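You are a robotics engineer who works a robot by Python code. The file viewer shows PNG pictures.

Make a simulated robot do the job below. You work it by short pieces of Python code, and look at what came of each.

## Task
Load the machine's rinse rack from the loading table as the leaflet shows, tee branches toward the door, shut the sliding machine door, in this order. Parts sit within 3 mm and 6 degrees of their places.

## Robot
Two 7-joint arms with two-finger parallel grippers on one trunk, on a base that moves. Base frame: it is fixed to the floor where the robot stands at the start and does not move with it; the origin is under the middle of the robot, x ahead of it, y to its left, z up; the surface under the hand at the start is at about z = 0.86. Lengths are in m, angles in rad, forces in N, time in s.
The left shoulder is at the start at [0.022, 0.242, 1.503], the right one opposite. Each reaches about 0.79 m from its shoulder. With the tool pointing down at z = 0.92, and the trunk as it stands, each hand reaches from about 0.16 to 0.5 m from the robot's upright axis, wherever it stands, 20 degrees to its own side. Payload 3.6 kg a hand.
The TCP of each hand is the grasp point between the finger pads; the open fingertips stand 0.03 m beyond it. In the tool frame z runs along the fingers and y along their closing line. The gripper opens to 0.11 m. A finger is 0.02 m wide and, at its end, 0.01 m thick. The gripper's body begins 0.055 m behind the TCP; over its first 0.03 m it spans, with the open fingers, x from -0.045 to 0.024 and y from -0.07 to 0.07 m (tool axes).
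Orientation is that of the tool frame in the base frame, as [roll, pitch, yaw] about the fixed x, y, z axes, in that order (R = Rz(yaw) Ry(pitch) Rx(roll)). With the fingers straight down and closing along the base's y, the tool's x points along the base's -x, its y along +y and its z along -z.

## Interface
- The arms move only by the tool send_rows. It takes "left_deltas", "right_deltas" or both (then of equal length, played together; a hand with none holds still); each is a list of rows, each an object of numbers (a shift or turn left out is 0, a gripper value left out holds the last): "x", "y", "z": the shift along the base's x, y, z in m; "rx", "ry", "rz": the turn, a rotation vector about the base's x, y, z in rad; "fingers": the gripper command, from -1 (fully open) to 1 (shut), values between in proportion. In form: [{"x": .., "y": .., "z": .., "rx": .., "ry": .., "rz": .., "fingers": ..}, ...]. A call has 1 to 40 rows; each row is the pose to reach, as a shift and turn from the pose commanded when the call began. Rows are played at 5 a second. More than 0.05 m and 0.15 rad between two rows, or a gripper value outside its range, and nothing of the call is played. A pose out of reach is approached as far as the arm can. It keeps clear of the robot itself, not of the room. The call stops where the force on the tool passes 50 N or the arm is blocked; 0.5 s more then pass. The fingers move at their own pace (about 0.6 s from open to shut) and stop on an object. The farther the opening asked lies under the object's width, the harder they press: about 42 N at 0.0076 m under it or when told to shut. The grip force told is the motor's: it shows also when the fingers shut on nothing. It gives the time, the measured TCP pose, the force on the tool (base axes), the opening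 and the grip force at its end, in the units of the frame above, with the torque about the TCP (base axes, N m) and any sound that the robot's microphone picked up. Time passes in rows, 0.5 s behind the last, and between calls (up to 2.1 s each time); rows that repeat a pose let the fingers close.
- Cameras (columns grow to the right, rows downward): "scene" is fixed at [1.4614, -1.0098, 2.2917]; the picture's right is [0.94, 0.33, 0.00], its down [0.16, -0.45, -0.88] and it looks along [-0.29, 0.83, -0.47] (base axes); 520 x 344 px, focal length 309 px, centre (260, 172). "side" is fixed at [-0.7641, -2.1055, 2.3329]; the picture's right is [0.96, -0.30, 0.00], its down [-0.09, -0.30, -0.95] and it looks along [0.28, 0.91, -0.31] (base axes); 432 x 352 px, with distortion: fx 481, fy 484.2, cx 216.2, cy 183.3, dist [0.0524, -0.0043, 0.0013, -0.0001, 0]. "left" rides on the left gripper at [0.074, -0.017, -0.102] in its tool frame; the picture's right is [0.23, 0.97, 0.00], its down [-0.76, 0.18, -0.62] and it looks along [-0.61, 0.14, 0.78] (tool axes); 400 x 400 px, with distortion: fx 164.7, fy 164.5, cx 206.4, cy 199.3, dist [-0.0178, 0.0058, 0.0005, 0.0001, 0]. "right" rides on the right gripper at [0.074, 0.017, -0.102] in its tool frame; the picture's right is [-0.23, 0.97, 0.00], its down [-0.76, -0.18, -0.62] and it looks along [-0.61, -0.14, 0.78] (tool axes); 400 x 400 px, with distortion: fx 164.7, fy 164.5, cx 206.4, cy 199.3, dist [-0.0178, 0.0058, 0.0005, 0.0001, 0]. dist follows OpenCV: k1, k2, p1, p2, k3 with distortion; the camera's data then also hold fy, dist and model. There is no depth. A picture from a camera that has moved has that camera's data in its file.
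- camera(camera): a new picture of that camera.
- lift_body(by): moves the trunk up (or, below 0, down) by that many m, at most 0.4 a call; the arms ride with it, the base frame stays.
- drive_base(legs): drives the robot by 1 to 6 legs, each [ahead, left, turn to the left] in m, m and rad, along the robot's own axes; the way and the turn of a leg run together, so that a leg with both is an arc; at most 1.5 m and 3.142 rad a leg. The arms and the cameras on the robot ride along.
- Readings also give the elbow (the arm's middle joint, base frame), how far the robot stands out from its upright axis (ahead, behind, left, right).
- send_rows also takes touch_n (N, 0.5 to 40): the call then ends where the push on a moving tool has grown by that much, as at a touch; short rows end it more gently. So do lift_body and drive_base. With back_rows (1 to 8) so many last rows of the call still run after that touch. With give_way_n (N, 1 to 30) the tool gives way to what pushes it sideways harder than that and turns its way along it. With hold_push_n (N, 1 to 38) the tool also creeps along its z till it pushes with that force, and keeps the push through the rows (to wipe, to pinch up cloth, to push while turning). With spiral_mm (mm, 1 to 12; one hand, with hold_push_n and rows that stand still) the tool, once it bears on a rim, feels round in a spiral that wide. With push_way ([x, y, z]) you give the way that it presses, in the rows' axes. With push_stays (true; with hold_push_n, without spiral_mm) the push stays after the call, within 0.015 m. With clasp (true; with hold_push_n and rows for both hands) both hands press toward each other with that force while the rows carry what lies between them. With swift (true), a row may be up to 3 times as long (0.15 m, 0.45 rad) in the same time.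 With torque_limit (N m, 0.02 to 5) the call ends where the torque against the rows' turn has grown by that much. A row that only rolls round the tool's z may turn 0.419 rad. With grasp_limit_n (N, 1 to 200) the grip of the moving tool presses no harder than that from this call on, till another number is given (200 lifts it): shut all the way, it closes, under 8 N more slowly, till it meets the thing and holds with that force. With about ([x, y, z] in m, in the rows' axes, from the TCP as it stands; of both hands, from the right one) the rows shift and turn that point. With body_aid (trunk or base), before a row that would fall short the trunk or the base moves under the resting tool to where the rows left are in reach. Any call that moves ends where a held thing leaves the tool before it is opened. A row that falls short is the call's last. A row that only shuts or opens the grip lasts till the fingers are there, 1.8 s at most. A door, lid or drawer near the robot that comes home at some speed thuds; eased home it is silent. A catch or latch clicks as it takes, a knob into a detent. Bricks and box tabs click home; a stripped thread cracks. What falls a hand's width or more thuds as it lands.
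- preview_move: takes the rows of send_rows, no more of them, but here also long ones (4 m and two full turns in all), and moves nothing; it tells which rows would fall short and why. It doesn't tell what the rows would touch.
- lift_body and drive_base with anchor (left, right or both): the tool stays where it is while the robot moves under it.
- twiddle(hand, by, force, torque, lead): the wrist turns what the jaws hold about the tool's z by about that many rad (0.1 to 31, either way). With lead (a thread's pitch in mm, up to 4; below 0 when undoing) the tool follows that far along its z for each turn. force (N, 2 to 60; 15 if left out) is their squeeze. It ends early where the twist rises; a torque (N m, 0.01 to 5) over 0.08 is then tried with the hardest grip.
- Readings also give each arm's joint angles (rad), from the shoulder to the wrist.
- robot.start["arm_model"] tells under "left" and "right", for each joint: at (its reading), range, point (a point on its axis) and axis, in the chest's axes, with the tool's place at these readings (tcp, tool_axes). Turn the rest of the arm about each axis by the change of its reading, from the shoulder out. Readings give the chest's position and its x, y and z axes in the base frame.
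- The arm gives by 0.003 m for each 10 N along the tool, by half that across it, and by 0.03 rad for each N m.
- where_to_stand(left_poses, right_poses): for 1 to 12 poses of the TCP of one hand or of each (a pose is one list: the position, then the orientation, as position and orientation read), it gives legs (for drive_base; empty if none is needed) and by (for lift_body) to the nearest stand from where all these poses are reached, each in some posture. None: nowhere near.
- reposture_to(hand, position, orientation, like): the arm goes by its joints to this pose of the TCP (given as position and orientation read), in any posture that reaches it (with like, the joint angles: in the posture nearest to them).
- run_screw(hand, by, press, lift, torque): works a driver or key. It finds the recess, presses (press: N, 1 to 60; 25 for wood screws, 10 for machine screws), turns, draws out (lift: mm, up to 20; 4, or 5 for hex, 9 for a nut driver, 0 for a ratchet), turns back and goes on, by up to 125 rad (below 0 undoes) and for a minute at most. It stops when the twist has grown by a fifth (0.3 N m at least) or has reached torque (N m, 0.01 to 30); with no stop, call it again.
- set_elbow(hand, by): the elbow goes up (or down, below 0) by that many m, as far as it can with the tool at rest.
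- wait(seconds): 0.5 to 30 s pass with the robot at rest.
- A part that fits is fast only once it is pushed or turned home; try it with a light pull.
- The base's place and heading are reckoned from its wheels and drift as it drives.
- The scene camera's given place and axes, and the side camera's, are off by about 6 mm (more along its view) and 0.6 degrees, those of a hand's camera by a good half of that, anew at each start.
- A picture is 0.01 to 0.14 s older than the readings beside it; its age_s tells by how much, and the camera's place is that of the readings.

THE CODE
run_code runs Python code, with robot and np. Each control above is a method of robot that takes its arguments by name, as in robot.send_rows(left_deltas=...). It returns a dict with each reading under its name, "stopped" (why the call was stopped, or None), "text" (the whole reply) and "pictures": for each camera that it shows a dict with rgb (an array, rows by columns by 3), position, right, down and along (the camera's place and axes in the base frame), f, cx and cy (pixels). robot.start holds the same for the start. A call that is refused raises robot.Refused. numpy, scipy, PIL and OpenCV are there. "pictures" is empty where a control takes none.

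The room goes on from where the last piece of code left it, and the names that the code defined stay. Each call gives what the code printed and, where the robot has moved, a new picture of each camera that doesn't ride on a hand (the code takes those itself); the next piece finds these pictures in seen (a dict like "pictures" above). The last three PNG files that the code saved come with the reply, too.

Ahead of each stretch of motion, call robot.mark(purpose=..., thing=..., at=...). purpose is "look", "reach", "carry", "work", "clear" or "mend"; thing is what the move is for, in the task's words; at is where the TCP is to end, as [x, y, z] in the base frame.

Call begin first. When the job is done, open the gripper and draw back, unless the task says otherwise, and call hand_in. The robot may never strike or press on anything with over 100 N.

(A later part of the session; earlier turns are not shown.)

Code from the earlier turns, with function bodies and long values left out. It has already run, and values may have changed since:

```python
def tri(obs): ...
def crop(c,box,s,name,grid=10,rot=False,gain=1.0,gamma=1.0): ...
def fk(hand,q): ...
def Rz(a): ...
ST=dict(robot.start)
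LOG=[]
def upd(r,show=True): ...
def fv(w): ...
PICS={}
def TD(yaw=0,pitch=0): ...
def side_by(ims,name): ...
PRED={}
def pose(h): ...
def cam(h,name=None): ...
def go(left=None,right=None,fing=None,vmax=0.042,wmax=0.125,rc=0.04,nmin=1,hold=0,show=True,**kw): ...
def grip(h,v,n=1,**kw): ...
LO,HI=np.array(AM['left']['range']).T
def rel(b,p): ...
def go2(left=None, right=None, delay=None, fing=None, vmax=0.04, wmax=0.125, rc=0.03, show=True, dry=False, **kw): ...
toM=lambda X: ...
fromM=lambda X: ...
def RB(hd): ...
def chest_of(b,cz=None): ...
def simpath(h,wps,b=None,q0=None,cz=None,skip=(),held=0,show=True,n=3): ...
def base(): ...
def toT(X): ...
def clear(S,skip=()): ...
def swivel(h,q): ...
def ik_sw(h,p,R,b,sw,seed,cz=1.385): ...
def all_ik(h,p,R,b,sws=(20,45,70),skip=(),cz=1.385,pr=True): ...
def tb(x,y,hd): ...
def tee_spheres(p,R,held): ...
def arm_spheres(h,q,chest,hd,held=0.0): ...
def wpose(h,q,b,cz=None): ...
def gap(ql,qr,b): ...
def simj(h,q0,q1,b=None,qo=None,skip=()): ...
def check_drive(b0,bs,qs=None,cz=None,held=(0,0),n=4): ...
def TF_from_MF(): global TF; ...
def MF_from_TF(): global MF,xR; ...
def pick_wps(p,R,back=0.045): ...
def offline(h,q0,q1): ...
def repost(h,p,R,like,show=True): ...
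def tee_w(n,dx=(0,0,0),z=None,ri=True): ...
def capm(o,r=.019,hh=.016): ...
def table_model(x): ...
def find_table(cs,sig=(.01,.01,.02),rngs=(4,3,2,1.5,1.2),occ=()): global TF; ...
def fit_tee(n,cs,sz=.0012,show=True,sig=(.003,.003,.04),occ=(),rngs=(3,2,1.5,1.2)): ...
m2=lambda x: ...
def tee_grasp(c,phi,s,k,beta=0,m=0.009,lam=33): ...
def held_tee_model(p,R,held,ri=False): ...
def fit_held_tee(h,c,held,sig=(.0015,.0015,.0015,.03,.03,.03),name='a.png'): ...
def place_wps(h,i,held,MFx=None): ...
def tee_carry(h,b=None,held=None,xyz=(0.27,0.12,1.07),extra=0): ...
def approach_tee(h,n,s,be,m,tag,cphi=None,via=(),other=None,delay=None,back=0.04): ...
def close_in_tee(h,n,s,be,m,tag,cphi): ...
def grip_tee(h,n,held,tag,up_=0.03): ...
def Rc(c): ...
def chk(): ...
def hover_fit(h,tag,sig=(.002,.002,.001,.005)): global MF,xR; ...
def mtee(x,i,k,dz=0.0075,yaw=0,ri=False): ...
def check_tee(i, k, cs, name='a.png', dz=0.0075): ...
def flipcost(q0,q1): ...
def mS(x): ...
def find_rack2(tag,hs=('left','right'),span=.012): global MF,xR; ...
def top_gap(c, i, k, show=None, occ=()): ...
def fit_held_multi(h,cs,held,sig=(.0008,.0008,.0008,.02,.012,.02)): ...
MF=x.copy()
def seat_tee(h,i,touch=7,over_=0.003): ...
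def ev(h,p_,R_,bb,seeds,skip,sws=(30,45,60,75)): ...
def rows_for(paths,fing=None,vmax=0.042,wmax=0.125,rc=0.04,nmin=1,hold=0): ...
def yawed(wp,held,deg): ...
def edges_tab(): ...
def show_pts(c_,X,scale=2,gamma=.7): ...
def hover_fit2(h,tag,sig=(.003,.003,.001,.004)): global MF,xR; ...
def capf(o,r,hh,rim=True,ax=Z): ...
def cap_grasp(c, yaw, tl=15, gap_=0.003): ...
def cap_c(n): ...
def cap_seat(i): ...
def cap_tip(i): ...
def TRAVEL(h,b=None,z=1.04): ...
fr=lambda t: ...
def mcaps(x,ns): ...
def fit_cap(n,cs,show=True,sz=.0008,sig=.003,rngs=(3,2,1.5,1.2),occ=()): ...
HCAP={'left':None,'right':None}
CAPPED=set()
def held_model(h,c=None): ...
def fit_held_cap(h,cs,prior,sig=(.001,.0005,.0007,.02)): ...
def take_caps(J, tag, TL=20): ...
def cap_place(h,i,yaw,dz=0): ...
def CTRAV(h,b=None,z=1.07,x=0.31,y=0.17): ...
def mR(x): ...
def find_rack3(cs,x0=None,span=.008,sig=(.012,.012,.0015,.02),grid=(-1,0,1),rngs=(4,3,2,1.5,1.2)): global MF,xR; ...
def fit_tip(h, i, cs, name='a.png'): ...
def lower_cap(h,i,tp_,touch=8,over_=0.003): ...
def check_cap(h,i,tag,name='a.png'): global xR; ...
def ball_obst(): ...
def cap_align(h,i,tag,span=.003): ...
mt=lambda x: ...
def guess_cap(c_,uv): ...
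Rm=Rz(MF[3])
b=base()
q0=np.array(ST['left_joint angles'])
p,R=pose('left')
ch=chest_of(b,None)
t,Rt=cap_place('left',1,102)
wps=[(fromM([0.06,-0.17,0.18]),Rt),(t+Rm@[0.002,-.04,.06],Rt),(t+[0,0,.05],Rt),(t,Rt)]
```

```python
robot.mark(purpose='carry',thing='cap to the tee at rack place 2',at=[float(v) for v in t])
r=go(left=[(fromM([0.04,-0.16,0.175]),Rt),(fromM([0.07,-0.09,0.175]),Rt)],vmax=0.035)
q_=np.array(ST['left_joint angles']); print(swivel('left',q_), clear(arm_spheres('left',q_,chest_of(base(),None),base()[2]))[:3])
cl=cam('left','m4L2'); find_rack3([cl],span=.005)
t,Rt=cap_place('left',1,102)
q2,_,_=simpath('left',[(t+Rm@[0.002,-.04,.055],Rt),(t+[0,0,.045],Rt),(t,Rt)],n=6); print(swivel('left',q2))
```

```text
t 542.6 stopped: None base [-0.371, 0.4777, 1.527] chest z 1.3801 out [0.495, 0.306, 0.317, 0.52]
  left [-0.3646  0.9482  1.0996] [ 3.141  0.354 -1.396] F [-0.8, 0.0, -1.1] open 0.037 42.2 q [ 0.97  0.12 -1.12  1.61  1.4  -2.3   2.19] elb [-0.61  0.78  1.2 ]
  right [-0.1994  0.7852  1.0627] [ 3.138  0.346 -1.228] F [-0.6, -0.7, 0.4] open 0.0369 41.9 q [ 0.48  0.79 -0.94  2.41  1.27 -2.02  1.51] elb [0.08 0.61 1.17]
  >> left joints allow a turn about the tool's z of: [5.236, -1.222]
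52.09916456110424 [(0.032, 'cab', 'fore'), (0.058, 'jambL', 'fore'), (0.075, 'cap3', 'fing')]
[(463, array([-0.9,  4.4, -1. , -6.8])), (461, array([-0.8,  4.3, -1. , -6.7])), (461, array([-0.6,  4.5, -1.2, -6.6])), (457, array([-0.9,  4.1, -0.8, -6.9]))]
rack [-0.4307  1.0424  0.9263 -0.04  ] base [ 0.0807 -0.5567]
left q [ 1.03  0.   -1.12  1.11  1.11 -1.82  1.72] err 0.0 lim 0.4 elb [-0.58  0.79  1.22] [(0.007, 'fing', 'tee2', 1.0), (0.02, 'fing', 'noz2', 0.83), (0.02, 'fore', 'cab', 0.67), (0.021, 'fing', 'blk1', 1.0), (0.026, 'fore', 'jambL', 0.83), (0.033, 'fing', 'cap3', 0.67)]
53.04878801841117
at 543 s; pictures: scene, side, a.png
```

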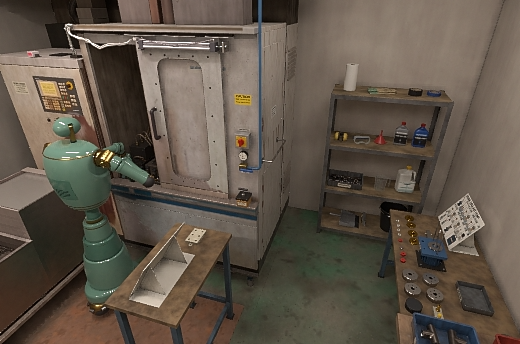

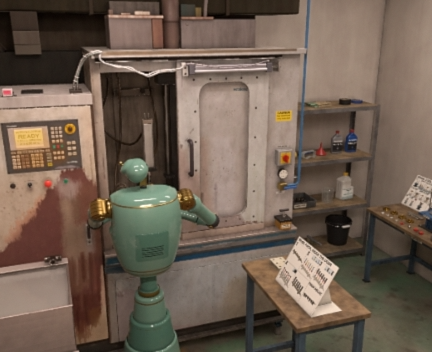

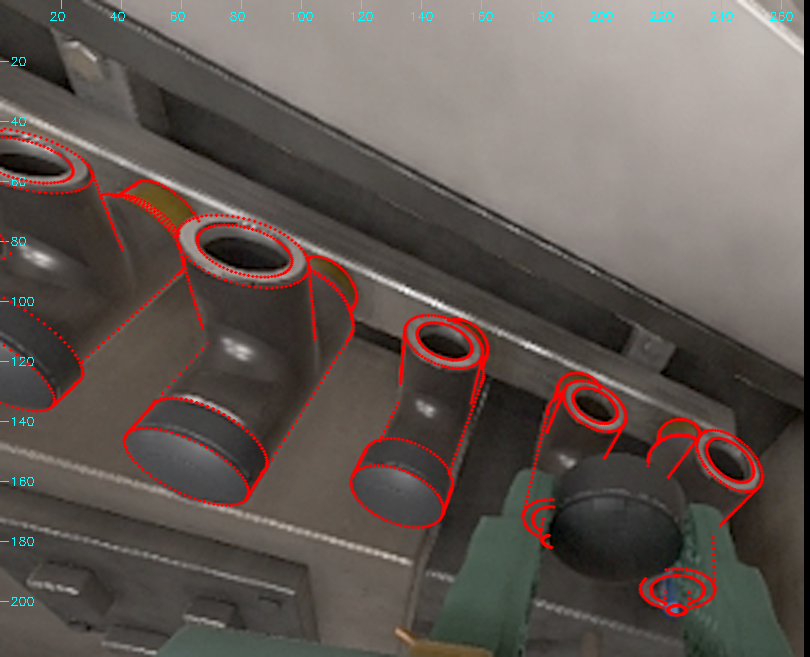

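```python
PRED.clear(); r=upd(robot.set_elbow(hand='left',by=-0.045))
q_=np.array(ST['left_joint angles']); print(swivel('left',q_))
t,Rt=cap_place('left',1,102)
wps=[(t+Rm@[0.001,-.035,.052],Rt),(t+[0,0,.045],Rt),(t+[0,0,.021],Rt)]
q2,_,o=simpath('left',wps+[(t,Rt)],n=6); print(swivel('left',q2))
if min(c_[0] for c_ in o if c_[1]!='fing')>0.028:
    r=go(left=wps,vmax=0.025,rc=0.02)
    tp_=cap_align('left',1,'c1L')
```

```text
t 543.7 stopped: None base [-0.371, 0.4776, 1.527] chest z 1.3827 out [0.495, 0.306, 0.307, 0.52]
  left [-0.3644  0.9479  1.0993] [ 3.141  0.354 -1.396] F [-0.3, -0.3, -0.6] open 0.037 42.5 q [ 0.78 -0.01 -0.87  1.61  1.24 -2.48  2.08] elb [-0.58  0.74  1.16]
  right [-0.1984  0.7855  1.0644] [ 3.138  0.346 -1.226] F [0.0, -0.1, -0.9] open 0.0369 41.9 q [ 0.48  0.78 -0.95  2.41  1.27 -2.02  1.5 ] elb [0.08 0.61 1.17]
32.82417996676398
left q [ 0.94 -0.05 -0.96  1.1   0.97 -1.88  1.65] err 0.0 lim 0.35 elb [-0.56  0.77  1.2 ] [(0.007, 'fing', 'tee2', 1.0), (0.02, 'fing', 'noz2', 0.83), (0.021, 'fing', 'blk1', 1.0), (0.033, 'fing', 'cap3', 0.67), (0.033, 'fore', 'jambL', 0.83), (0.036, 'fore', 'cab', 0.67)]
41.89531180011965
t 545.5 stopped: None base [-0.371, 0.4776, 1.527] chest z 1.3827 out [0.579, 0.306, 0.304, 0.52]
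  left [-0.359   1.0313  1.0673] [ 3.138  0.361 -1.4  ] F [0.3, -0.4, -0.5] open 0.037 41.7 q [ 0.95 -0.06 -0.92  1.14  1.   -1.96  1.68] elb [-0.56  0.78  1.2 ]
  right [-0.1983  0.7855  1.0645] [ 3.138  0.346 -1.226] F [-0.9, -0.4, -0.8] open 0.0369 42.4 q [ 0.48  0.78 -0.95  2.41  1.27 -2.02  1.5 ] elb [0.08 0.61 1.17]
  >> left joints allow a turn about the tool's z of: [4.712, -1.571]
swivel 40 [(0.035, 'jambL', 'fore'), (0.037, 'cab', 'fore'), (0.066, 'wallL', 'fore')]
[(378, array([ 0.2,  0.7, -1.2, -2.4])), (371, array([ 0. ,  0.7, -1.2, -3.9])), (366, array([ 0.3,  0.7, -1.1, -5.7])), (335, array([-0. , -0.8, -1. ,  2.6]))]
rack [-0.4305  1.043   0.9251 -0.0424] base [ 0.0814 -0.5565]
fit n,med px [(39, 0.25)]
left cap in hand [ 3.4  0.1 35.4] shift [ 0.1 -0.   0. ] tilt 0.0 sd [0.1 0.2 0.2 4.6]
fit n,med px [(14, 0.34)]
tip off mm [-0.1 -0.3 -0. ] sd [0.3 0.7 0.4]
cap vs tip [ 0.6971 -0.0116 10.5625] [ 0.0022 -0.0018  1.    ]
at 545 s; pictures: scene, side, b.png, a.png
```

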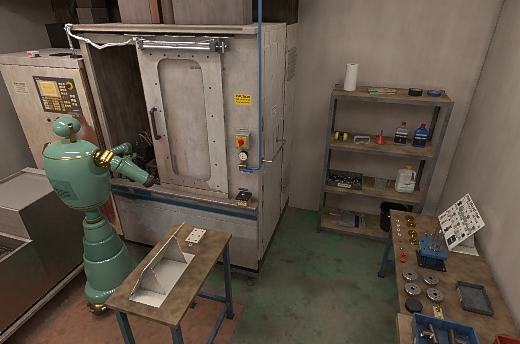

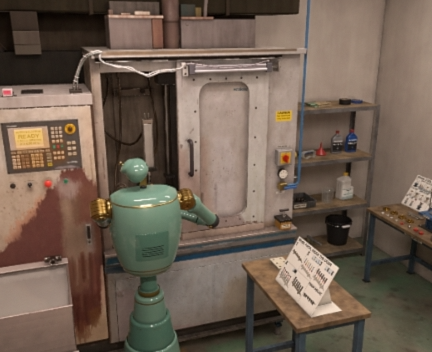

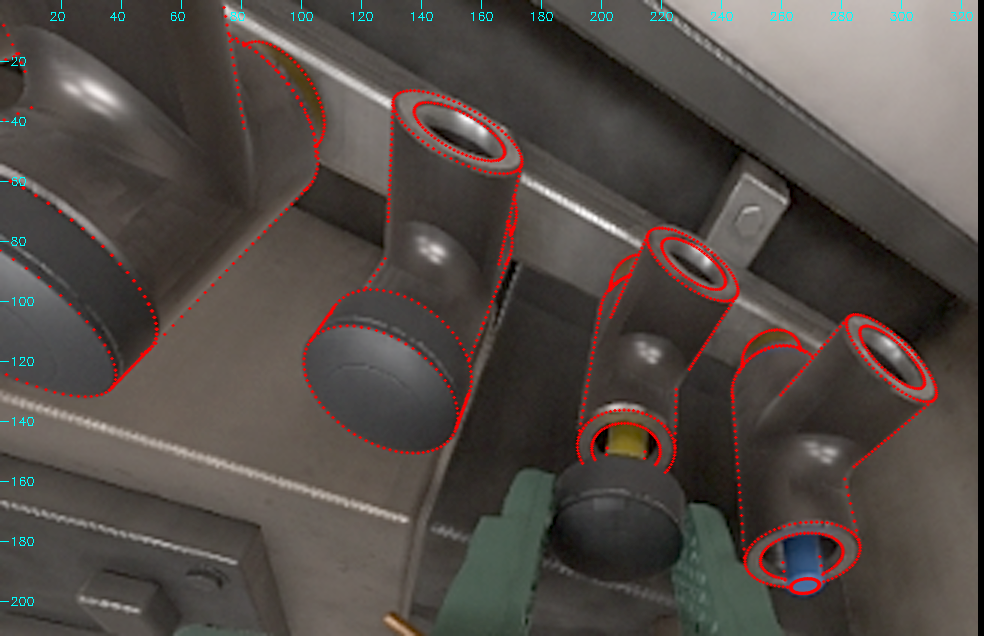

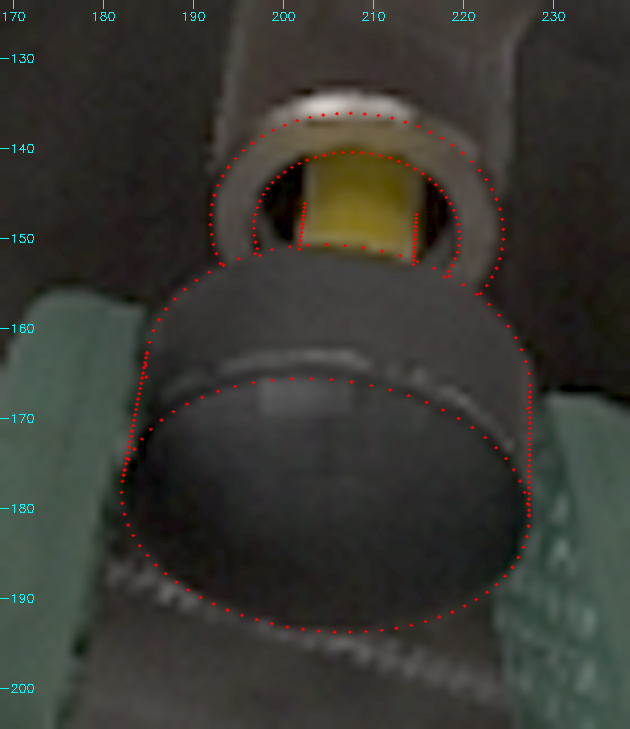

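```python
tp_=cap_tip(1)+Rz(MF[3])@[0,0.0004,0]
r=lower_cap('left',1,tp_,touch=13,over_=.003)
```

```text
t 547.4 stopped: None base [-0.371, 0.4776, 1.527] chest z 1.3816 out [0.579, 0.306, 0.304, 0.52]
  left [-0.3608  1.0307  1.0461] [-3.139  0.364 -1.398] F [0.4, -0.1, 3.9] open 0.037 42.4 q [ 0.94 -0.06 -0.95  1.09  0.96 -1.87  1.64] elb [-0.56  0.77  1.2 ]
  right [-0.1999  0.7849  1.0625] [ 3.138  0.348 -1.226] F [-1.2, 0.7, -0.4] open 0.0369 42.1 q [ 0.48  0.78 -0.95  2.41  1.27 -2.02  1.5 ] elb [0.08 0.61 1.17]
  >> left joints allow a turn about the tool's z of: [4.712, -1.571]
cap vs seat mm [ 0.7 -0.2  2. ] moment [-0.07, -0.04, 0.0] []
at 547 s; pictures: scene, side
```

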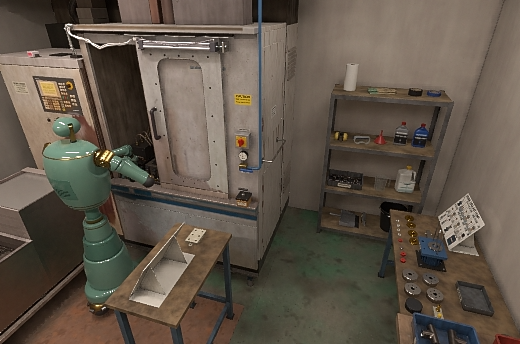

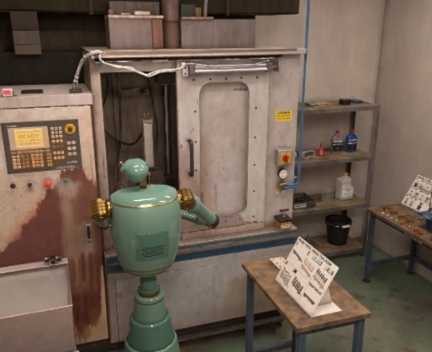

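```python
c=cam('left','c1Lb'); find_rack3([c],span=.002,sig=(.003,.003,.002,.008),rngs=(3,2,1.5,1.2))
p,R=pose('left'); print((Rz(-MF[3])@(p+R@HCAP['left'][0]-cap_seat(1))*1000).round(1))
print(r['text'])
```

```text
[(318, array([ 0.7,  0.6,  0.8, -3.3])), (315, array([ 0.9,  0.5,  0.8, -2.2])), (314, array([ 0.9,  0.5,  0.8, -1.7])), (312, array([1.2, 0.3, 1.6, 1.4]))]
rack [-0.4298  1.0436  0.9259 -0.0457] base [ 0.0825 -0.5582]
[ 0.  -0.2  1.3]
clock: 547.4
left_position: [-0.3608, 1.0307, 1.0461]
left_orientation: [-3.139, 0.364, -1.398]
left_ft_force: [0.4, -0.1, 3.9]
left_moment: [-0.07, -0.04, 0.0]
left_opening: 0.037
left_grip_force: 42.4
left_joint angles: [0.935, -0.056, -0.948, 1.093, 0.956, -1.869, 1.642]
left_elbow: [-0.5584, 0.7723, 1.2027]
right_position: [-0.1999, 0.7849, 1.0625]
right_orientation: [3.138, 0.348, -1.226]
right_ft_force: [-1.2, 0.7, -0.4]
right_moment: [-0.02, 0.0, -0.07]
right_opening: 0.0369
right_grip_force: 42.1
right_joint angles: [0.478, 0.785, -0.946, 2.412, 1.267, -2.019, 1.503]
right_elbow: [0.0791, 0.6098, 1.1721]
left joints allow a turn about the tool's z of: [4.712, -1.571]
trunk travel left (down, up): [-0.491, 0.272]
robot x, y, heading: [-0.371, 0.4776, 1.527]
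stands out: [0.579, 0.306, 0.304, 0.52]
chest position: [-0.3727, 0.4873, 1.3816]
chest axes: [[0.0398, 0.9988, -0.0301], [-0.9992, 0.0398, 0.0001], [0.0013, 0.0301, 0.9995]]
at 547 s; pictures: a.png
```

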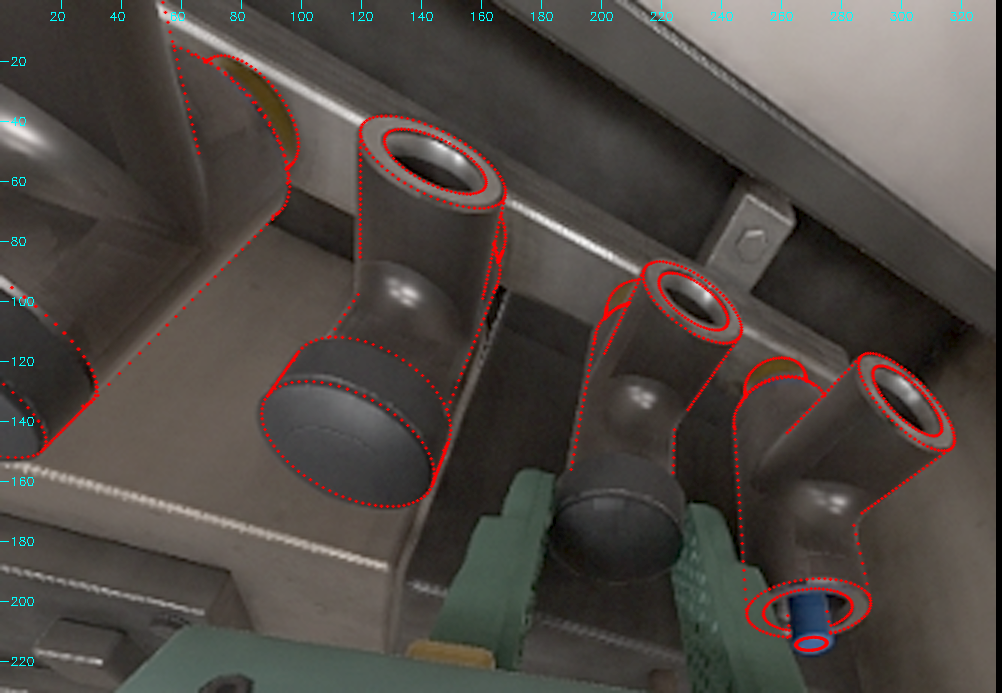

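```python
p,R=pose('left')
r=go(left=[(p-[0,0,0.0035],R)],vmax=0.002,rc=0.001,touch_n=10)
p,R=pose('left'); print((Rz(-MF[3])@(p+R@HCAP['left'][0]-cap_seat(1))*1000).round(1))
d=(p+R@HCAP['left'][0]-cap_seat(1))[2]
if d<0.0025:
    robot.mark(purpose='clear',thing='cap on the tee at rack place 2',at=[float(v) for v in fromM([-0.04,-0.25,0.14])])
    grip('left',fv(0.046)); HCAP['left']=None; CAPPED.add(1)
    check_cap('left',1,'c1Lc')
```

```text
t 548.4 stopped: None base [-0.371, 0.4776, 1.527] chest z 1.3817 out [0.578, 0.306, 0.304, 0.52]
  left [-0.3607  1.0302  1.046 ] [-3.139  0.366 -1.398] F [-1.0, -1.5, 13.5] open 0.037 42.0 q [ 0.93 -0.06 -0.95  1.09  0.95 -1.87  1.64] elb [-0.56  0.77  1.2 ]
  right [-0.1998  0.7845  1.0625] [ 3.14   0.348 -1.226] F [-0.3, -0.1, 0.1] open 0.0369 41.9 q [ 0.48  0.78 -0.95  2.41  1.27 -2.02  1.5 ] elb [0.08 0.61 1.17]
  >> left joints allow a turn about the tool's z of: [4.712, -1.571]
[-0.5 -1.5  0.6]
t 549.4 stopped: None base [-0.371, 0.4777, 1.527] chest z 1.3808 out [0.581, 0.306, 0.304, 0.52]
  left [-0.3602  1.0331  1.0478] [-3.139  0.364 -1.398] F [-0.2, -0.6, -0.1] open 0.0458 0.0 q [ 0.94 -0.06 -0.94  1.1   0.96 -1.87  1.64] elb [-0.56  0.77  1.2 ]
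  right [-0.2     0.7853  1.0645] [ 3.138  0.346 -1.226] F [0.3, -0.2, -0.3] open 0.0369 42.2 q [ 0.48  0.78 -0.95  2.41  1.27 -2.02  1.5 ] elb [0.08 0.61 1.17]
  >> left joints allow a turn about the tool's z of: [4.712, -1.571]
fit n,med px [(59, 0.37)]
cap 1 vs seat mm [ 0.2 -0.6  0.7] tilt deg [0.4 0. ] sd [0.2 0.5 0.7]
at 549 s; pictures: scene, side, a.png
```

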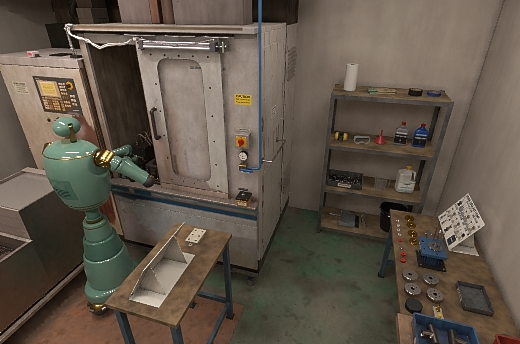

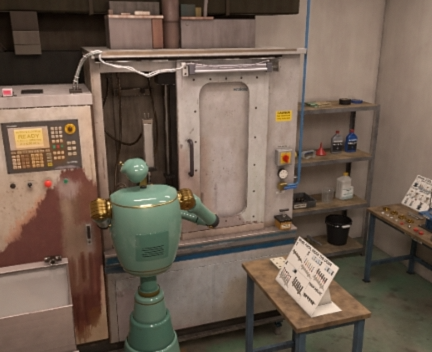

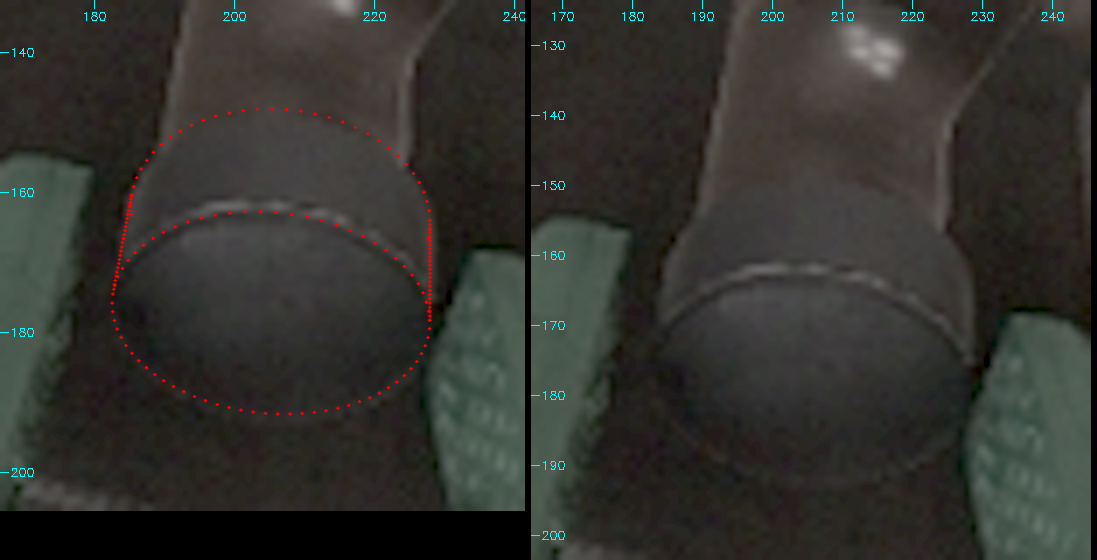

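```python
Rm=Rz(MF[3]); pL,RL=pose('left')
pk,Rk=CTRAV('left',z=1.07,x=.29,y=.22); print(toM(pk))
wl=[(pL+[0,0,0.05],RL),(fromM([0.07,-0.10,0.18]),RL),(fromM([0.02,-0.2,0.17]),TD(85,20)),(pk,TD(np.degrees(base()[2])-15,20))]
simpath('left',wl,n=6,skip=('cap1',))
for yaw in (105,110,115):
    t0,R0=cap_place('right',0,yaw); print(toM(t0))
    wr=[(fromM([0.14,-0.16,0.185]),R0),(t0+Rm@[0.02,-.05,.055],R0),(t0+[0,0,.04],R0),(t0+[0,0,.021],R0)]
    q2,_,_=simpath('right',wr+[(t0,R0)],n=7); print(swivel('right',q2))
t0,R0=cap_place('right',0,110)
wr=[(fromM([0.14,-0.16,0.185]),R0),(t0+Rm@[0.035,-.07,.055],R0)]
for dl in (5,8,10): go2(left=wl,right=wr,delay={'right':dl},dry=True,vmax=0.035)
```

```text
[-0.1382 -0.2688  0.1441]
left q [ 0.05  0.69 -0.42  2.45  1.28 -2.17  1.31] err 0.0179 lim 0.06 elb [-0.8   0.56  1.13] [(0.012, 'fing', 'cap2', 0.06), (0.023, 'fing', 'blk1', 0.06), (0.036, 'fore', 'jambL', 0.06), (0.037, 'fing', 'hose', 0.06), (0.04, 'fore', 'cab', 0.12), (0.063, 'upper', 'tank', 0.94)]
[ 0.0019 -0.0089  0.1352]
right q [ 1.07 -0.2  -1.06  0.88  1.05 -1.63  1.16] err 0.0 lim 0.15 elb [-0.21  0.77  1.24] [(0.004, 'fing', 'tee1', 1.0), (0.018, 'wrist', 'jambL', 1.0), (0.02, 'fing', 'blk1', 1.0), (0.021, 'fing', 'noz1', 0.94), (0.023, 'fing', 'hose', 1.0), (0.026, 'body', 'wallL', 0.94), (0.072, 'fing', 'cap2', 0.69)]
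47.288170481068676
[ 0.0026 -0.0087  0.1352]
right q [ 1.06 -0.19 -1.05  0.9   1.06 -1.61  1.05] err 0.0 lim 0.15 elb [-0.2   0.77  1.23] [(0.004, 'fing', 'tee1', 1.0), (0.018, 'fing', 'blk1', 1.0), (0.021, 'fing', 'hose', 1.0), (0.021, 'fing', 'noz1', 0.94), (0.023, 'body', 'jambL', 0.94), (0.027, 'body', 'wallL', 0.94), (0.064, 'fing', 'cap2', 0.75)]
46.54432715753468
[ 0.0034 -0.0084  0.1352]
right q [ 1.05 -0.18 -1.03  0.91  1.07 -1.6   0.95] err 0.0 lim 0.15 elb [-0.2   0.77  1.23] [(0.004, 'fing', 'tee1', 1.0), (0.016, 'fing', 'blk1', 1.0), (0.02, 'fing', 'hose', 1.0), (0.021, 'fing', 'noz1', 0.94), (0.025, 'body', 'jambL', 0.81), (0.027, 'body', 'wallL', 0.94), (0.064, 'fing', 'cap2', 0.75)]
45.842444911549485
15 rows; arm gap (np.float64(0.046), 8) every row is in reach
18 rows; arm gap (np.float64(0.075), 5) every row is in reach
20 rows; arm gap (np.float64(0.075), 5) every row is in reach
at 549 s; pictures: scene, side
```

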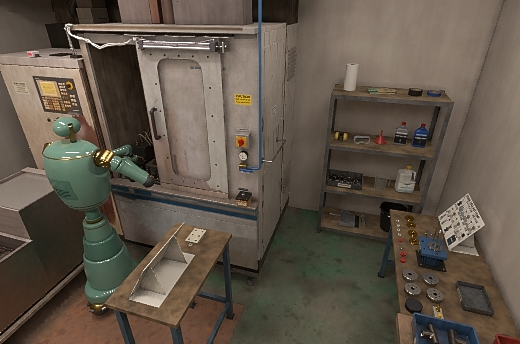

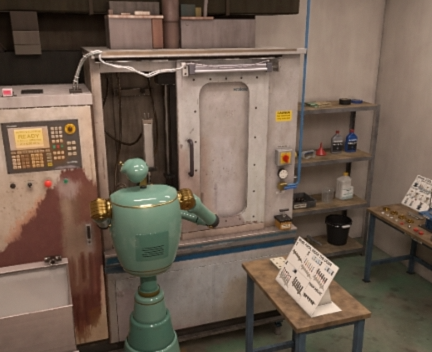

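```python
for (x_,y_,z_,yw) in ((.31,.19,1.06,-18),(.305,.2,1.05,-15),(.31,.17,1.06,-22)):
    pk=rel(base(),(x_,y_,z_)); Rk=TD(np.degrees(base()[2])+yw,20); print(toM(pk))
    wl=[(pL+[0,0,0.05],RL),(fromM([0.07,-0.10,0.18]),RL),(fromM([0.02,-0.19,0.16]),TD(85,20)),(pk,Rk)]
    simpath('left',wl,n=7,skip=('cap1',))
    wr=[(fromM([0.14,-0.16,0.185]),R0),(t0+Rm@[0.02,-.05,.055],R0),(t0+[0,0,.04],R0),(t0+[0,0,.021],R0)]
    go2(left=wl,right=wr,delay={'right':8},dry=True,vmax=0.035)
```

```text
[-0.1083 -0.2486  0.1341]
left q [ 0.17  0.66 -0.57  2.43  1.27 -2.19  1.37] err 0.0 lim 0.09 elb [-0.79  0.58  1.13] [(0.011, 'fing', 'cap2', 0.06), (0.022, 'fing', 'blk1', 0.06), (0.036, 'fore', 'jambL', 0.06), (0.037, 'fing', 'hose', 0.06), (0.039, 'fore', 'cab', 0.12), (0.067, 'upper', 'tank', 0.94), (0.085, 'body', 'wallL', 0.5)]
21 rows; arm gap (np.float64(0.075), 5) every row is in reach
[-0.1183 -0.2537  0.1241]
left q [ 0.13  0.71 -0.57  2.43  1.21 -2.11  1.38] err 0.0 lim 0.08 elb [-0.8   0.57  1.13] [(0.012, 'fing', 'cap2', 0.06), (0.023, 'fing', 'blk1', 0.06), (0.036, 'fore', 'jambL', 0.06), (0.037, 'fing', 'hose', 0.06), (0.04, 'fore', 'cab', 0.12), (0.066, 'upper', 'tank', 0.94), (0.086, 'body', 'wallL', 0.44)]
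21 rows; arm gap (np.float64(0.076), 5) every row is in reach
[-0.0883 -0.2485  0.1341]
left q [ 0.21  0.62 -0.62  2.41  1.28 -2.21  1.35] err 0.0 lim 0.1 elb [-0.78  0.59  1.12] [(0.011, 'fing', 'cap2', 0.07), (0.023, 'fing', 'blk1', 0.07), (0.036, 'fore', 'jambL', 0.07), (0.037, 'fing', 'hose', 0.07), (0.039, 'fore', 'cab', 0.13), (0.066, 'upper', 'tank', 1.0), (0.085, 'body', 'wallL', 0.53)]
21 rows; arm gap (np.float64(0.077), 4) every row is in reach
at 549 s; pictures: scene, side
```

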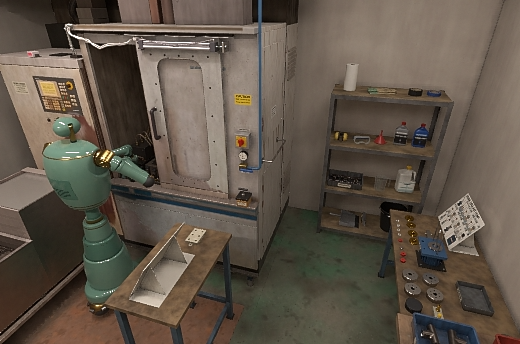

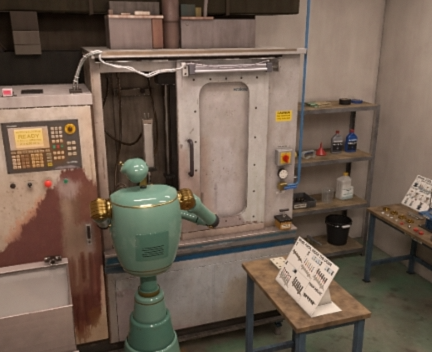

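```python
pk=rel(base(),(.31,.19,1.06)); Rk=TD(np.degrees(base()[2])-18,20)
wl=[(pL+[0,0,0.05],RL),(fromM([0.07,-0.10,0.18]),RL),(fromM([0.02,-0.19,0.16]),TD(85,20)),(pk,Rk)]
wr=[(fromM([0.14,-0.16,0.19]),R0),(t0+Rm@[0.02,-.05,.058],R0),(t0+[0,0,.042],R0),(t0+[0,0,.024],R0)]
robot.mark(purpose='carry',thing='last cap to the tee at rack place 1',at=[float(v) for v in t0])
r=go2(left=wl,right=wr,delay={'right':8},vmax={'left':0.035,'right':0.028},rc=0.025)
tp_=cap_align('right',0,'c0R',span=.004)
```

```text
t 554.8 stopped: None base [-0.371, 0.4776, 1.527] chest z 1.3812 out [0.583, 0.306, 0.513, 0.304]
  left [-0.5504  0.7993  1.0522] [ 3.137  0.346 -1.928] F [-0.1, 0.2, -0.3] open 0.0458 0.0 q [ 0.2   0.74 -0.66  2.41  1.21 -2.07  1.36] elb [-0.81  0.59  1.14]
  right [-0.4272  1.0357  1.0844] [-3.139  0.362 -1.264] F [-0.2, 0.1, -0.2] open 0.0369 42.4 q [ 1.08 -0.18 -1.04  0.95  1.1  -1.68  1.09] elb [-0.2   0.77  1.24]
  >> left joints allow a turn about the tool's z of: [4.538, -2.269] | right joints allow a turn about the tool's z of: [2.094, -4.189]
swivel 47 [(0.023, 'jambL', 'body'), (0.026, 'wallL', 'body'), (0.064, 'cab', 'body')]
[(315, array([ 1.1,  0.1,  1.7, -0.5])), (314, array([ 1.1,  0.1,  1.8, -0.3])), (266, array([ 2.1,  1.7,  0.6, -2.8])), (258, array([ 1.4,  1.9,  1.1, -5.5]))]
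rack [-0.4287  1.0437  0.9276 -0.0462] base [ 0.0822 -0.5576]
fit n,med px [(33, 0.37)]
right cap in hand [ 4.  -0.5 35. ] shift [0.4 0.  0. ] tilt -0.2 sd [0.2 0.2 0.2 4.8]
fit n,med px [(13, 0.46)]
tip off mm [ 0.3 -0.2 -0. ] sd [0.2 0.8 0.4]
cap vs tip [-1.0047  0.1278 10.0788] [-0.0012 -0.0044  1.    ]
at 555 s; pictures: scene, side, b.png, a.png
```

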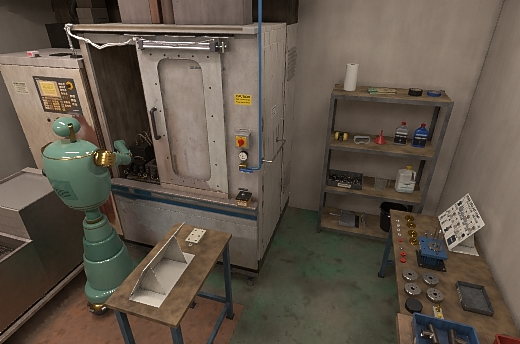

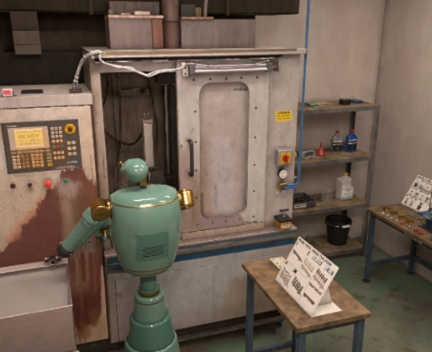

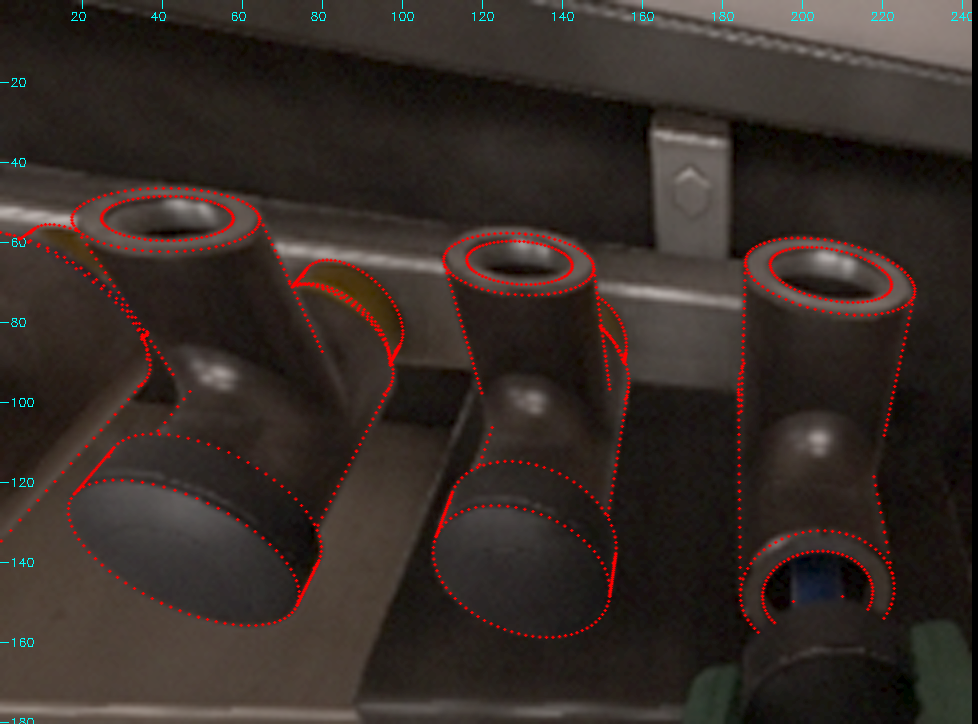

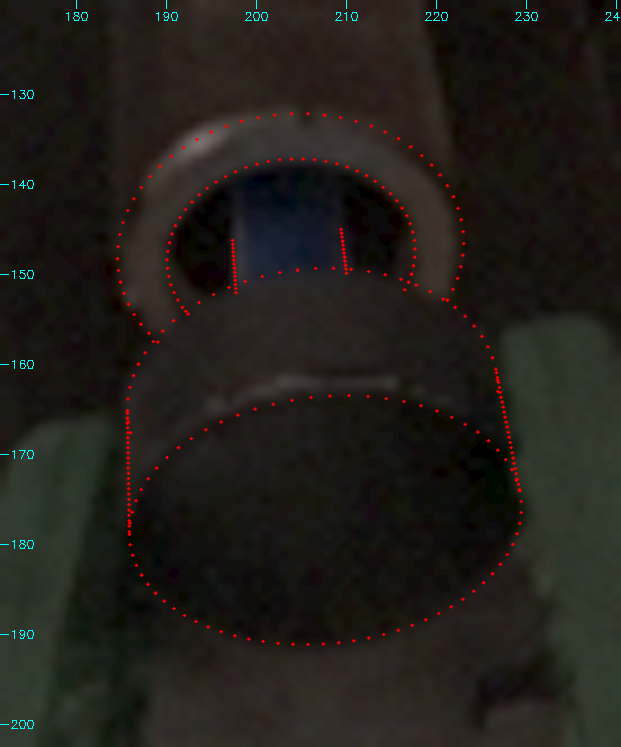

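```python
tp_=cap_tip(0)+Rz(MF[3])@[0.0002,0.0004,0]
r=lower_cap('right',0,tp_,touch=13,over_=.0045)
```

```text
t 556.8 stopped: None base [-0.371, 0.4776, 1.527] chest z 1.3813 out [0.583, 0.306, 0.513, 0.304]
  left [-0.5508  0.7989  1.0511] [ 3.136  0.346 -1.928] F [1.1, 0.6, 0.2] open 0.0458 0.2 q [ 0.2   0.73 -0.66  2.41  1.21 -2.07  1.36] elb [-0.81  0.59  1.14]
  right [-0.4282  1.0347  1.0611] [-3.139  0.362 -1.264] F [1.4, -1.6, 8.1] open 0.0369 42.2 q [ 1.06 -0.18 -1.06  0.9   1.06 -1.6   1.05] elb [-0.2   0.76  1.23]
  >> right joints allow a turn about the tool's z of: [2.094, -4.014]
cap vs seat mm [-1.3 -1.4 -1.7] moment [-0.11, -0.08, 0.0] []
at 557 s; pictures: scene, side
```

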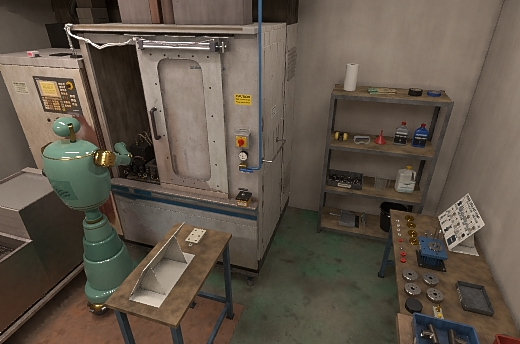

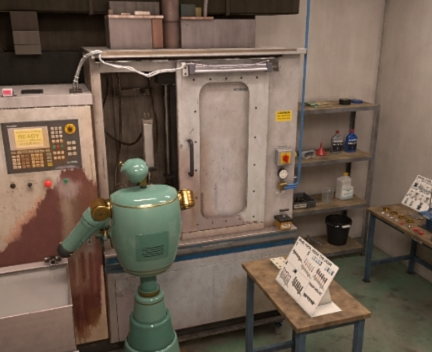

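```python
robot.mark(purpose='clear',thing='cap on the tee at rack place 1',at=[float(v) for v in fromM([0.2,-0.24,0.2])])
grip('right',fv(0.046)); HCAP['right']=None; CAPPED.add(0)
check_cap('right',0,'c0Rc')
c=PICS['c0Rc'] if 'c0Rc' in PICS else None
print(list(PICS.keys())[-5:])
```

```text
t 558.0 stopped: None base [-0.371, 0.4776, 1.527] chest z 1.3822 out [0.585, 0.306, 0.513, 0.304]
  left [-0.551   0.7994  1.0509] [ 3.137  0.346 -1.928] F [0.0, 0.6, 0.5] open 0.0458 0.2 q [ 0.2   0.74 -0.66  2.41  1.21 -2.07  1.36] elb [-0.81  0.59  1.14]
  right [-0.4279  1.0349  1.0637] [-3.139  0.362 -1.264] F [-0.2, -0.5, -0.1] open 0.0456 0.0 q [ 1.06 -0.18 -1.05  0.9   1.06 -1.61  1.05] elb [-0.2   0.77  1.24]
  >> right joints allow a turn about the tool's z of: [2.094, -4.014]
fit n,med px [(54, 0.42)]
cap 0 vs seat mm [ 0.2 -0.2 -0. ] tilt deg [-0.5 -1.1] sd [0.4 0.5 0.8]
['c1L', 'c1Lb', 'c1Lc', 'c0R', 'c0Rc']
at 558 s; pictures: scene, side, a.png
```

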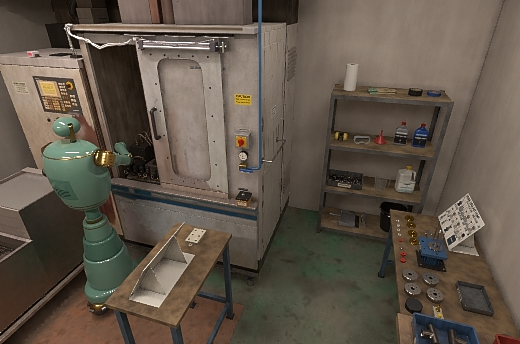

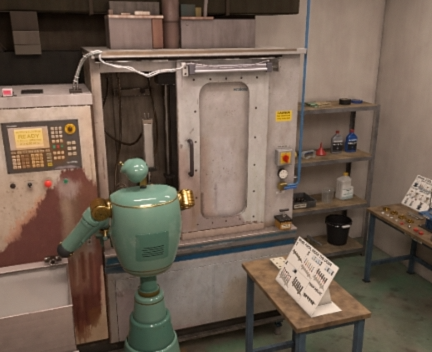

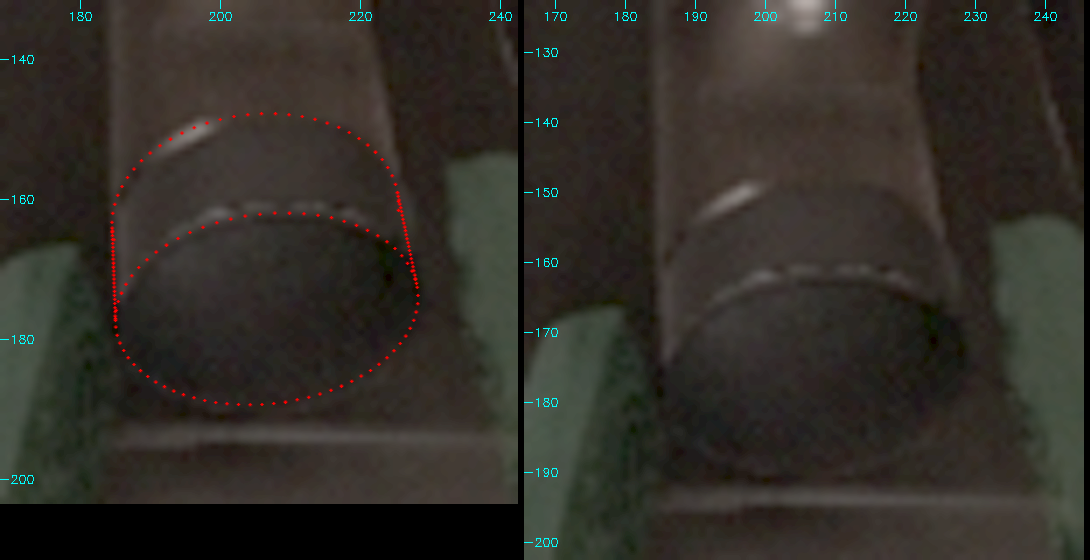

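```python
cs_=cam('scene','dS'); cd_=cam('side','dD')
side_by([crop(cs_,(120,85,190,195),8,None,gamma=.7),crop(cd_,(160,120,230,230),8,None,gamma=.7)],'a.png')
side_by([crop(cs_,(60,20,280,230),4,None,gamma=.7),crop(cd_,(80,40,310,270),4,None,gamma=.7)],'b.png')
```

```text
at 558 s; pictures: a.png, b.png
```

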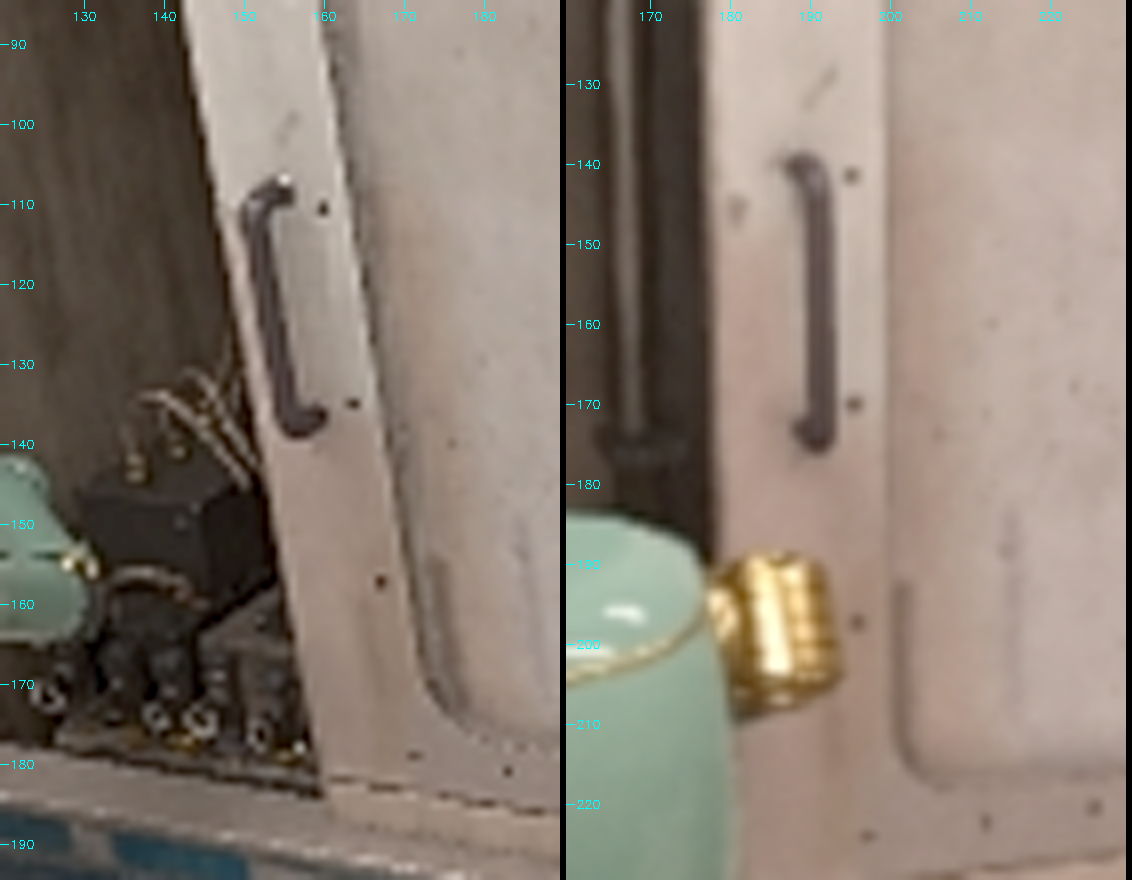

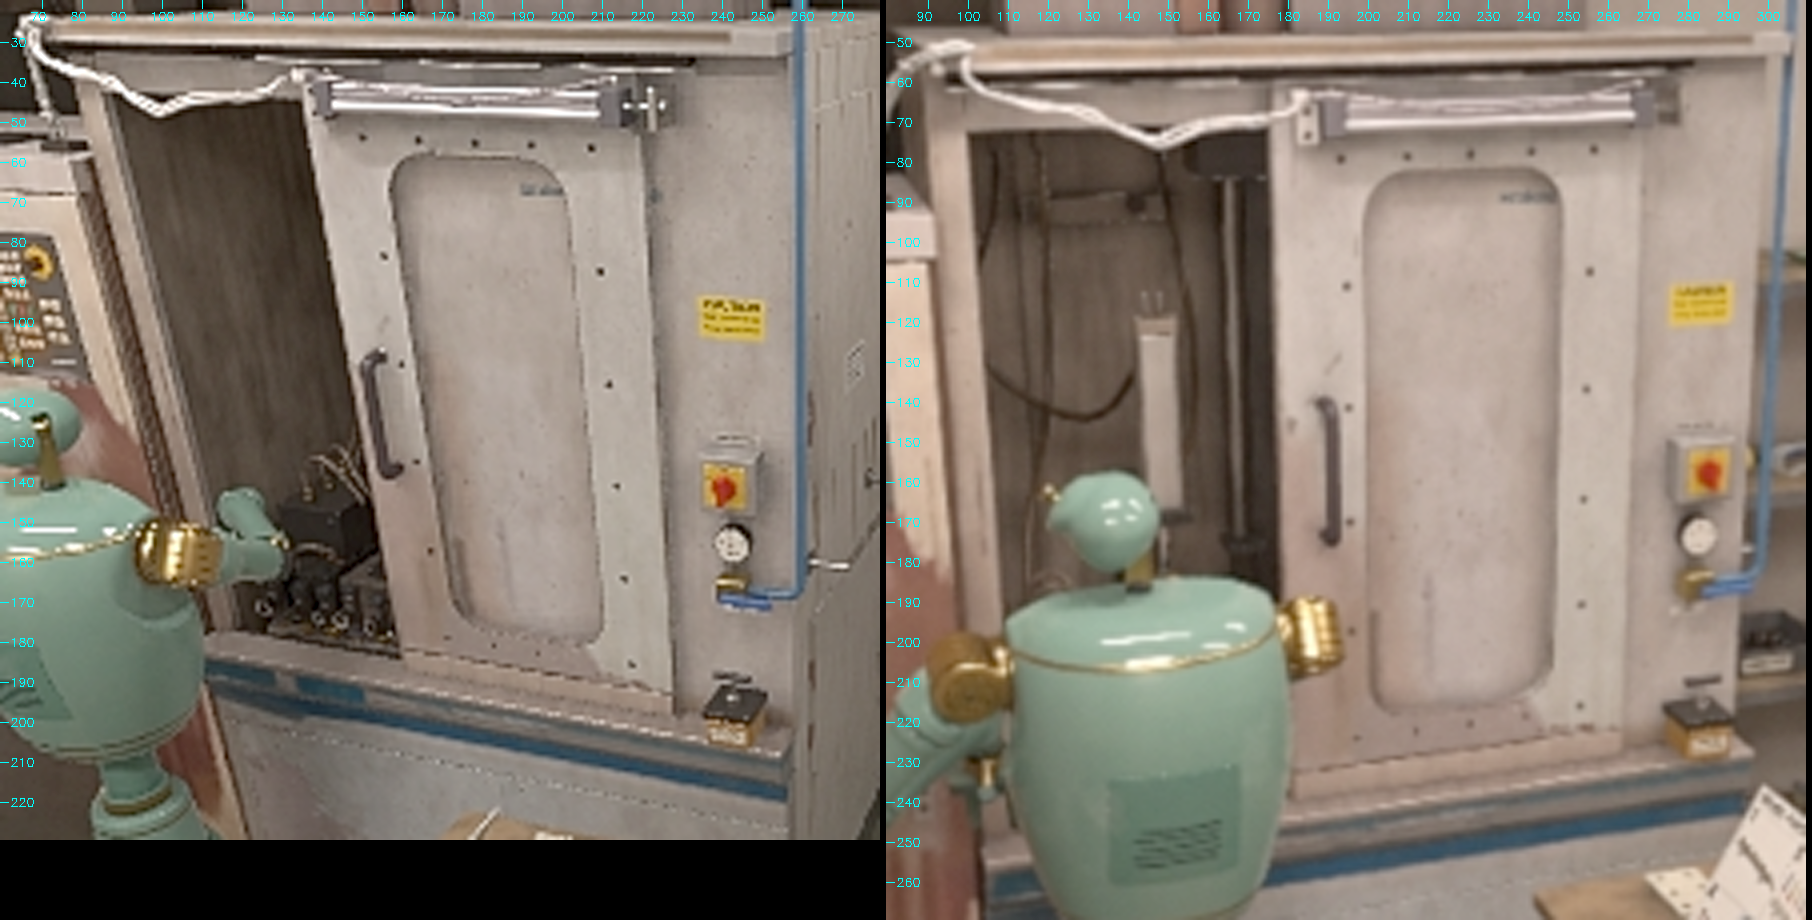

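```python
P={}
for nm,(a,b_) in {'footT':((154.8,108.3),(188,139.8)),'footB':((159.2,136.5),(189,173.5)),'barT':((151.5,113),(191.2,144)),'barB':((155.3,135),(191.3,171)),'s1':((159.8,110.5),(195.2,141.3)),'s2':((163.7,135),(195.4,170)),'s3':((167,157.2),(195.8,197.3)),'cornerBL':((159.8,184),(180.8,239)),'cornerBR':((227.5,197.5),(262.5,227)),'cornerTL':((135,39),(175.3,61))}.items():
    X,e=tri([(cs_,*a),(cd_,*b_)]); P[nm]=X; print(nm,X.round(3),e,'M',toM(X).round(3))
print(ST['chest position'],base())
```

```text
footT [-0.037  0.863  1.624] [0.0076, 0.0076] M [ 0.4   -0.162  0.696]
footB [-0.035  0.858  1.399] [0.0068, 0.0068] M [ 0.401 -0.167  0.472]
barT [-0.029  0.808  1.607] [0.0093, 0.0093] M [ 0.41  -0.217  0.679]
barB [-0.031  0.811  1.43 ] [0.0066, 0.0066] M [ 0.408 -0.214  0.502]
s1 [0.009 0.857 1.613] [0.007, 0.007] M [ 0.446 -0.166  0.685]
s2 [0.009 0.859 1.419] [0.0076, 0.0076] M [ 0.446 -0.165  0.491]
s3 [0.009 0.856 1.229] [0.0072, 0.0072] M [ 0.446 -0.167  0.301]
cornerBL [-0.105  0.851  0.95 ] [0.0014, 0.0014] M [ 0.332 -0.178  0.023]
cornerBR [0.514 0.881 0.939] [0.0073, 0.0073] M [ 0.949 -0.119  0.011]
cornerTL [-0.107  0.864  2.108] [0.0158, 0.0158] M [ 0.329 -0.165  1.181]
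[-0.3718, 0.4877, 1.3822] [-0.372   0.4827  1.5309]
at 558 s; pictures: none, as the robot has not moved
```

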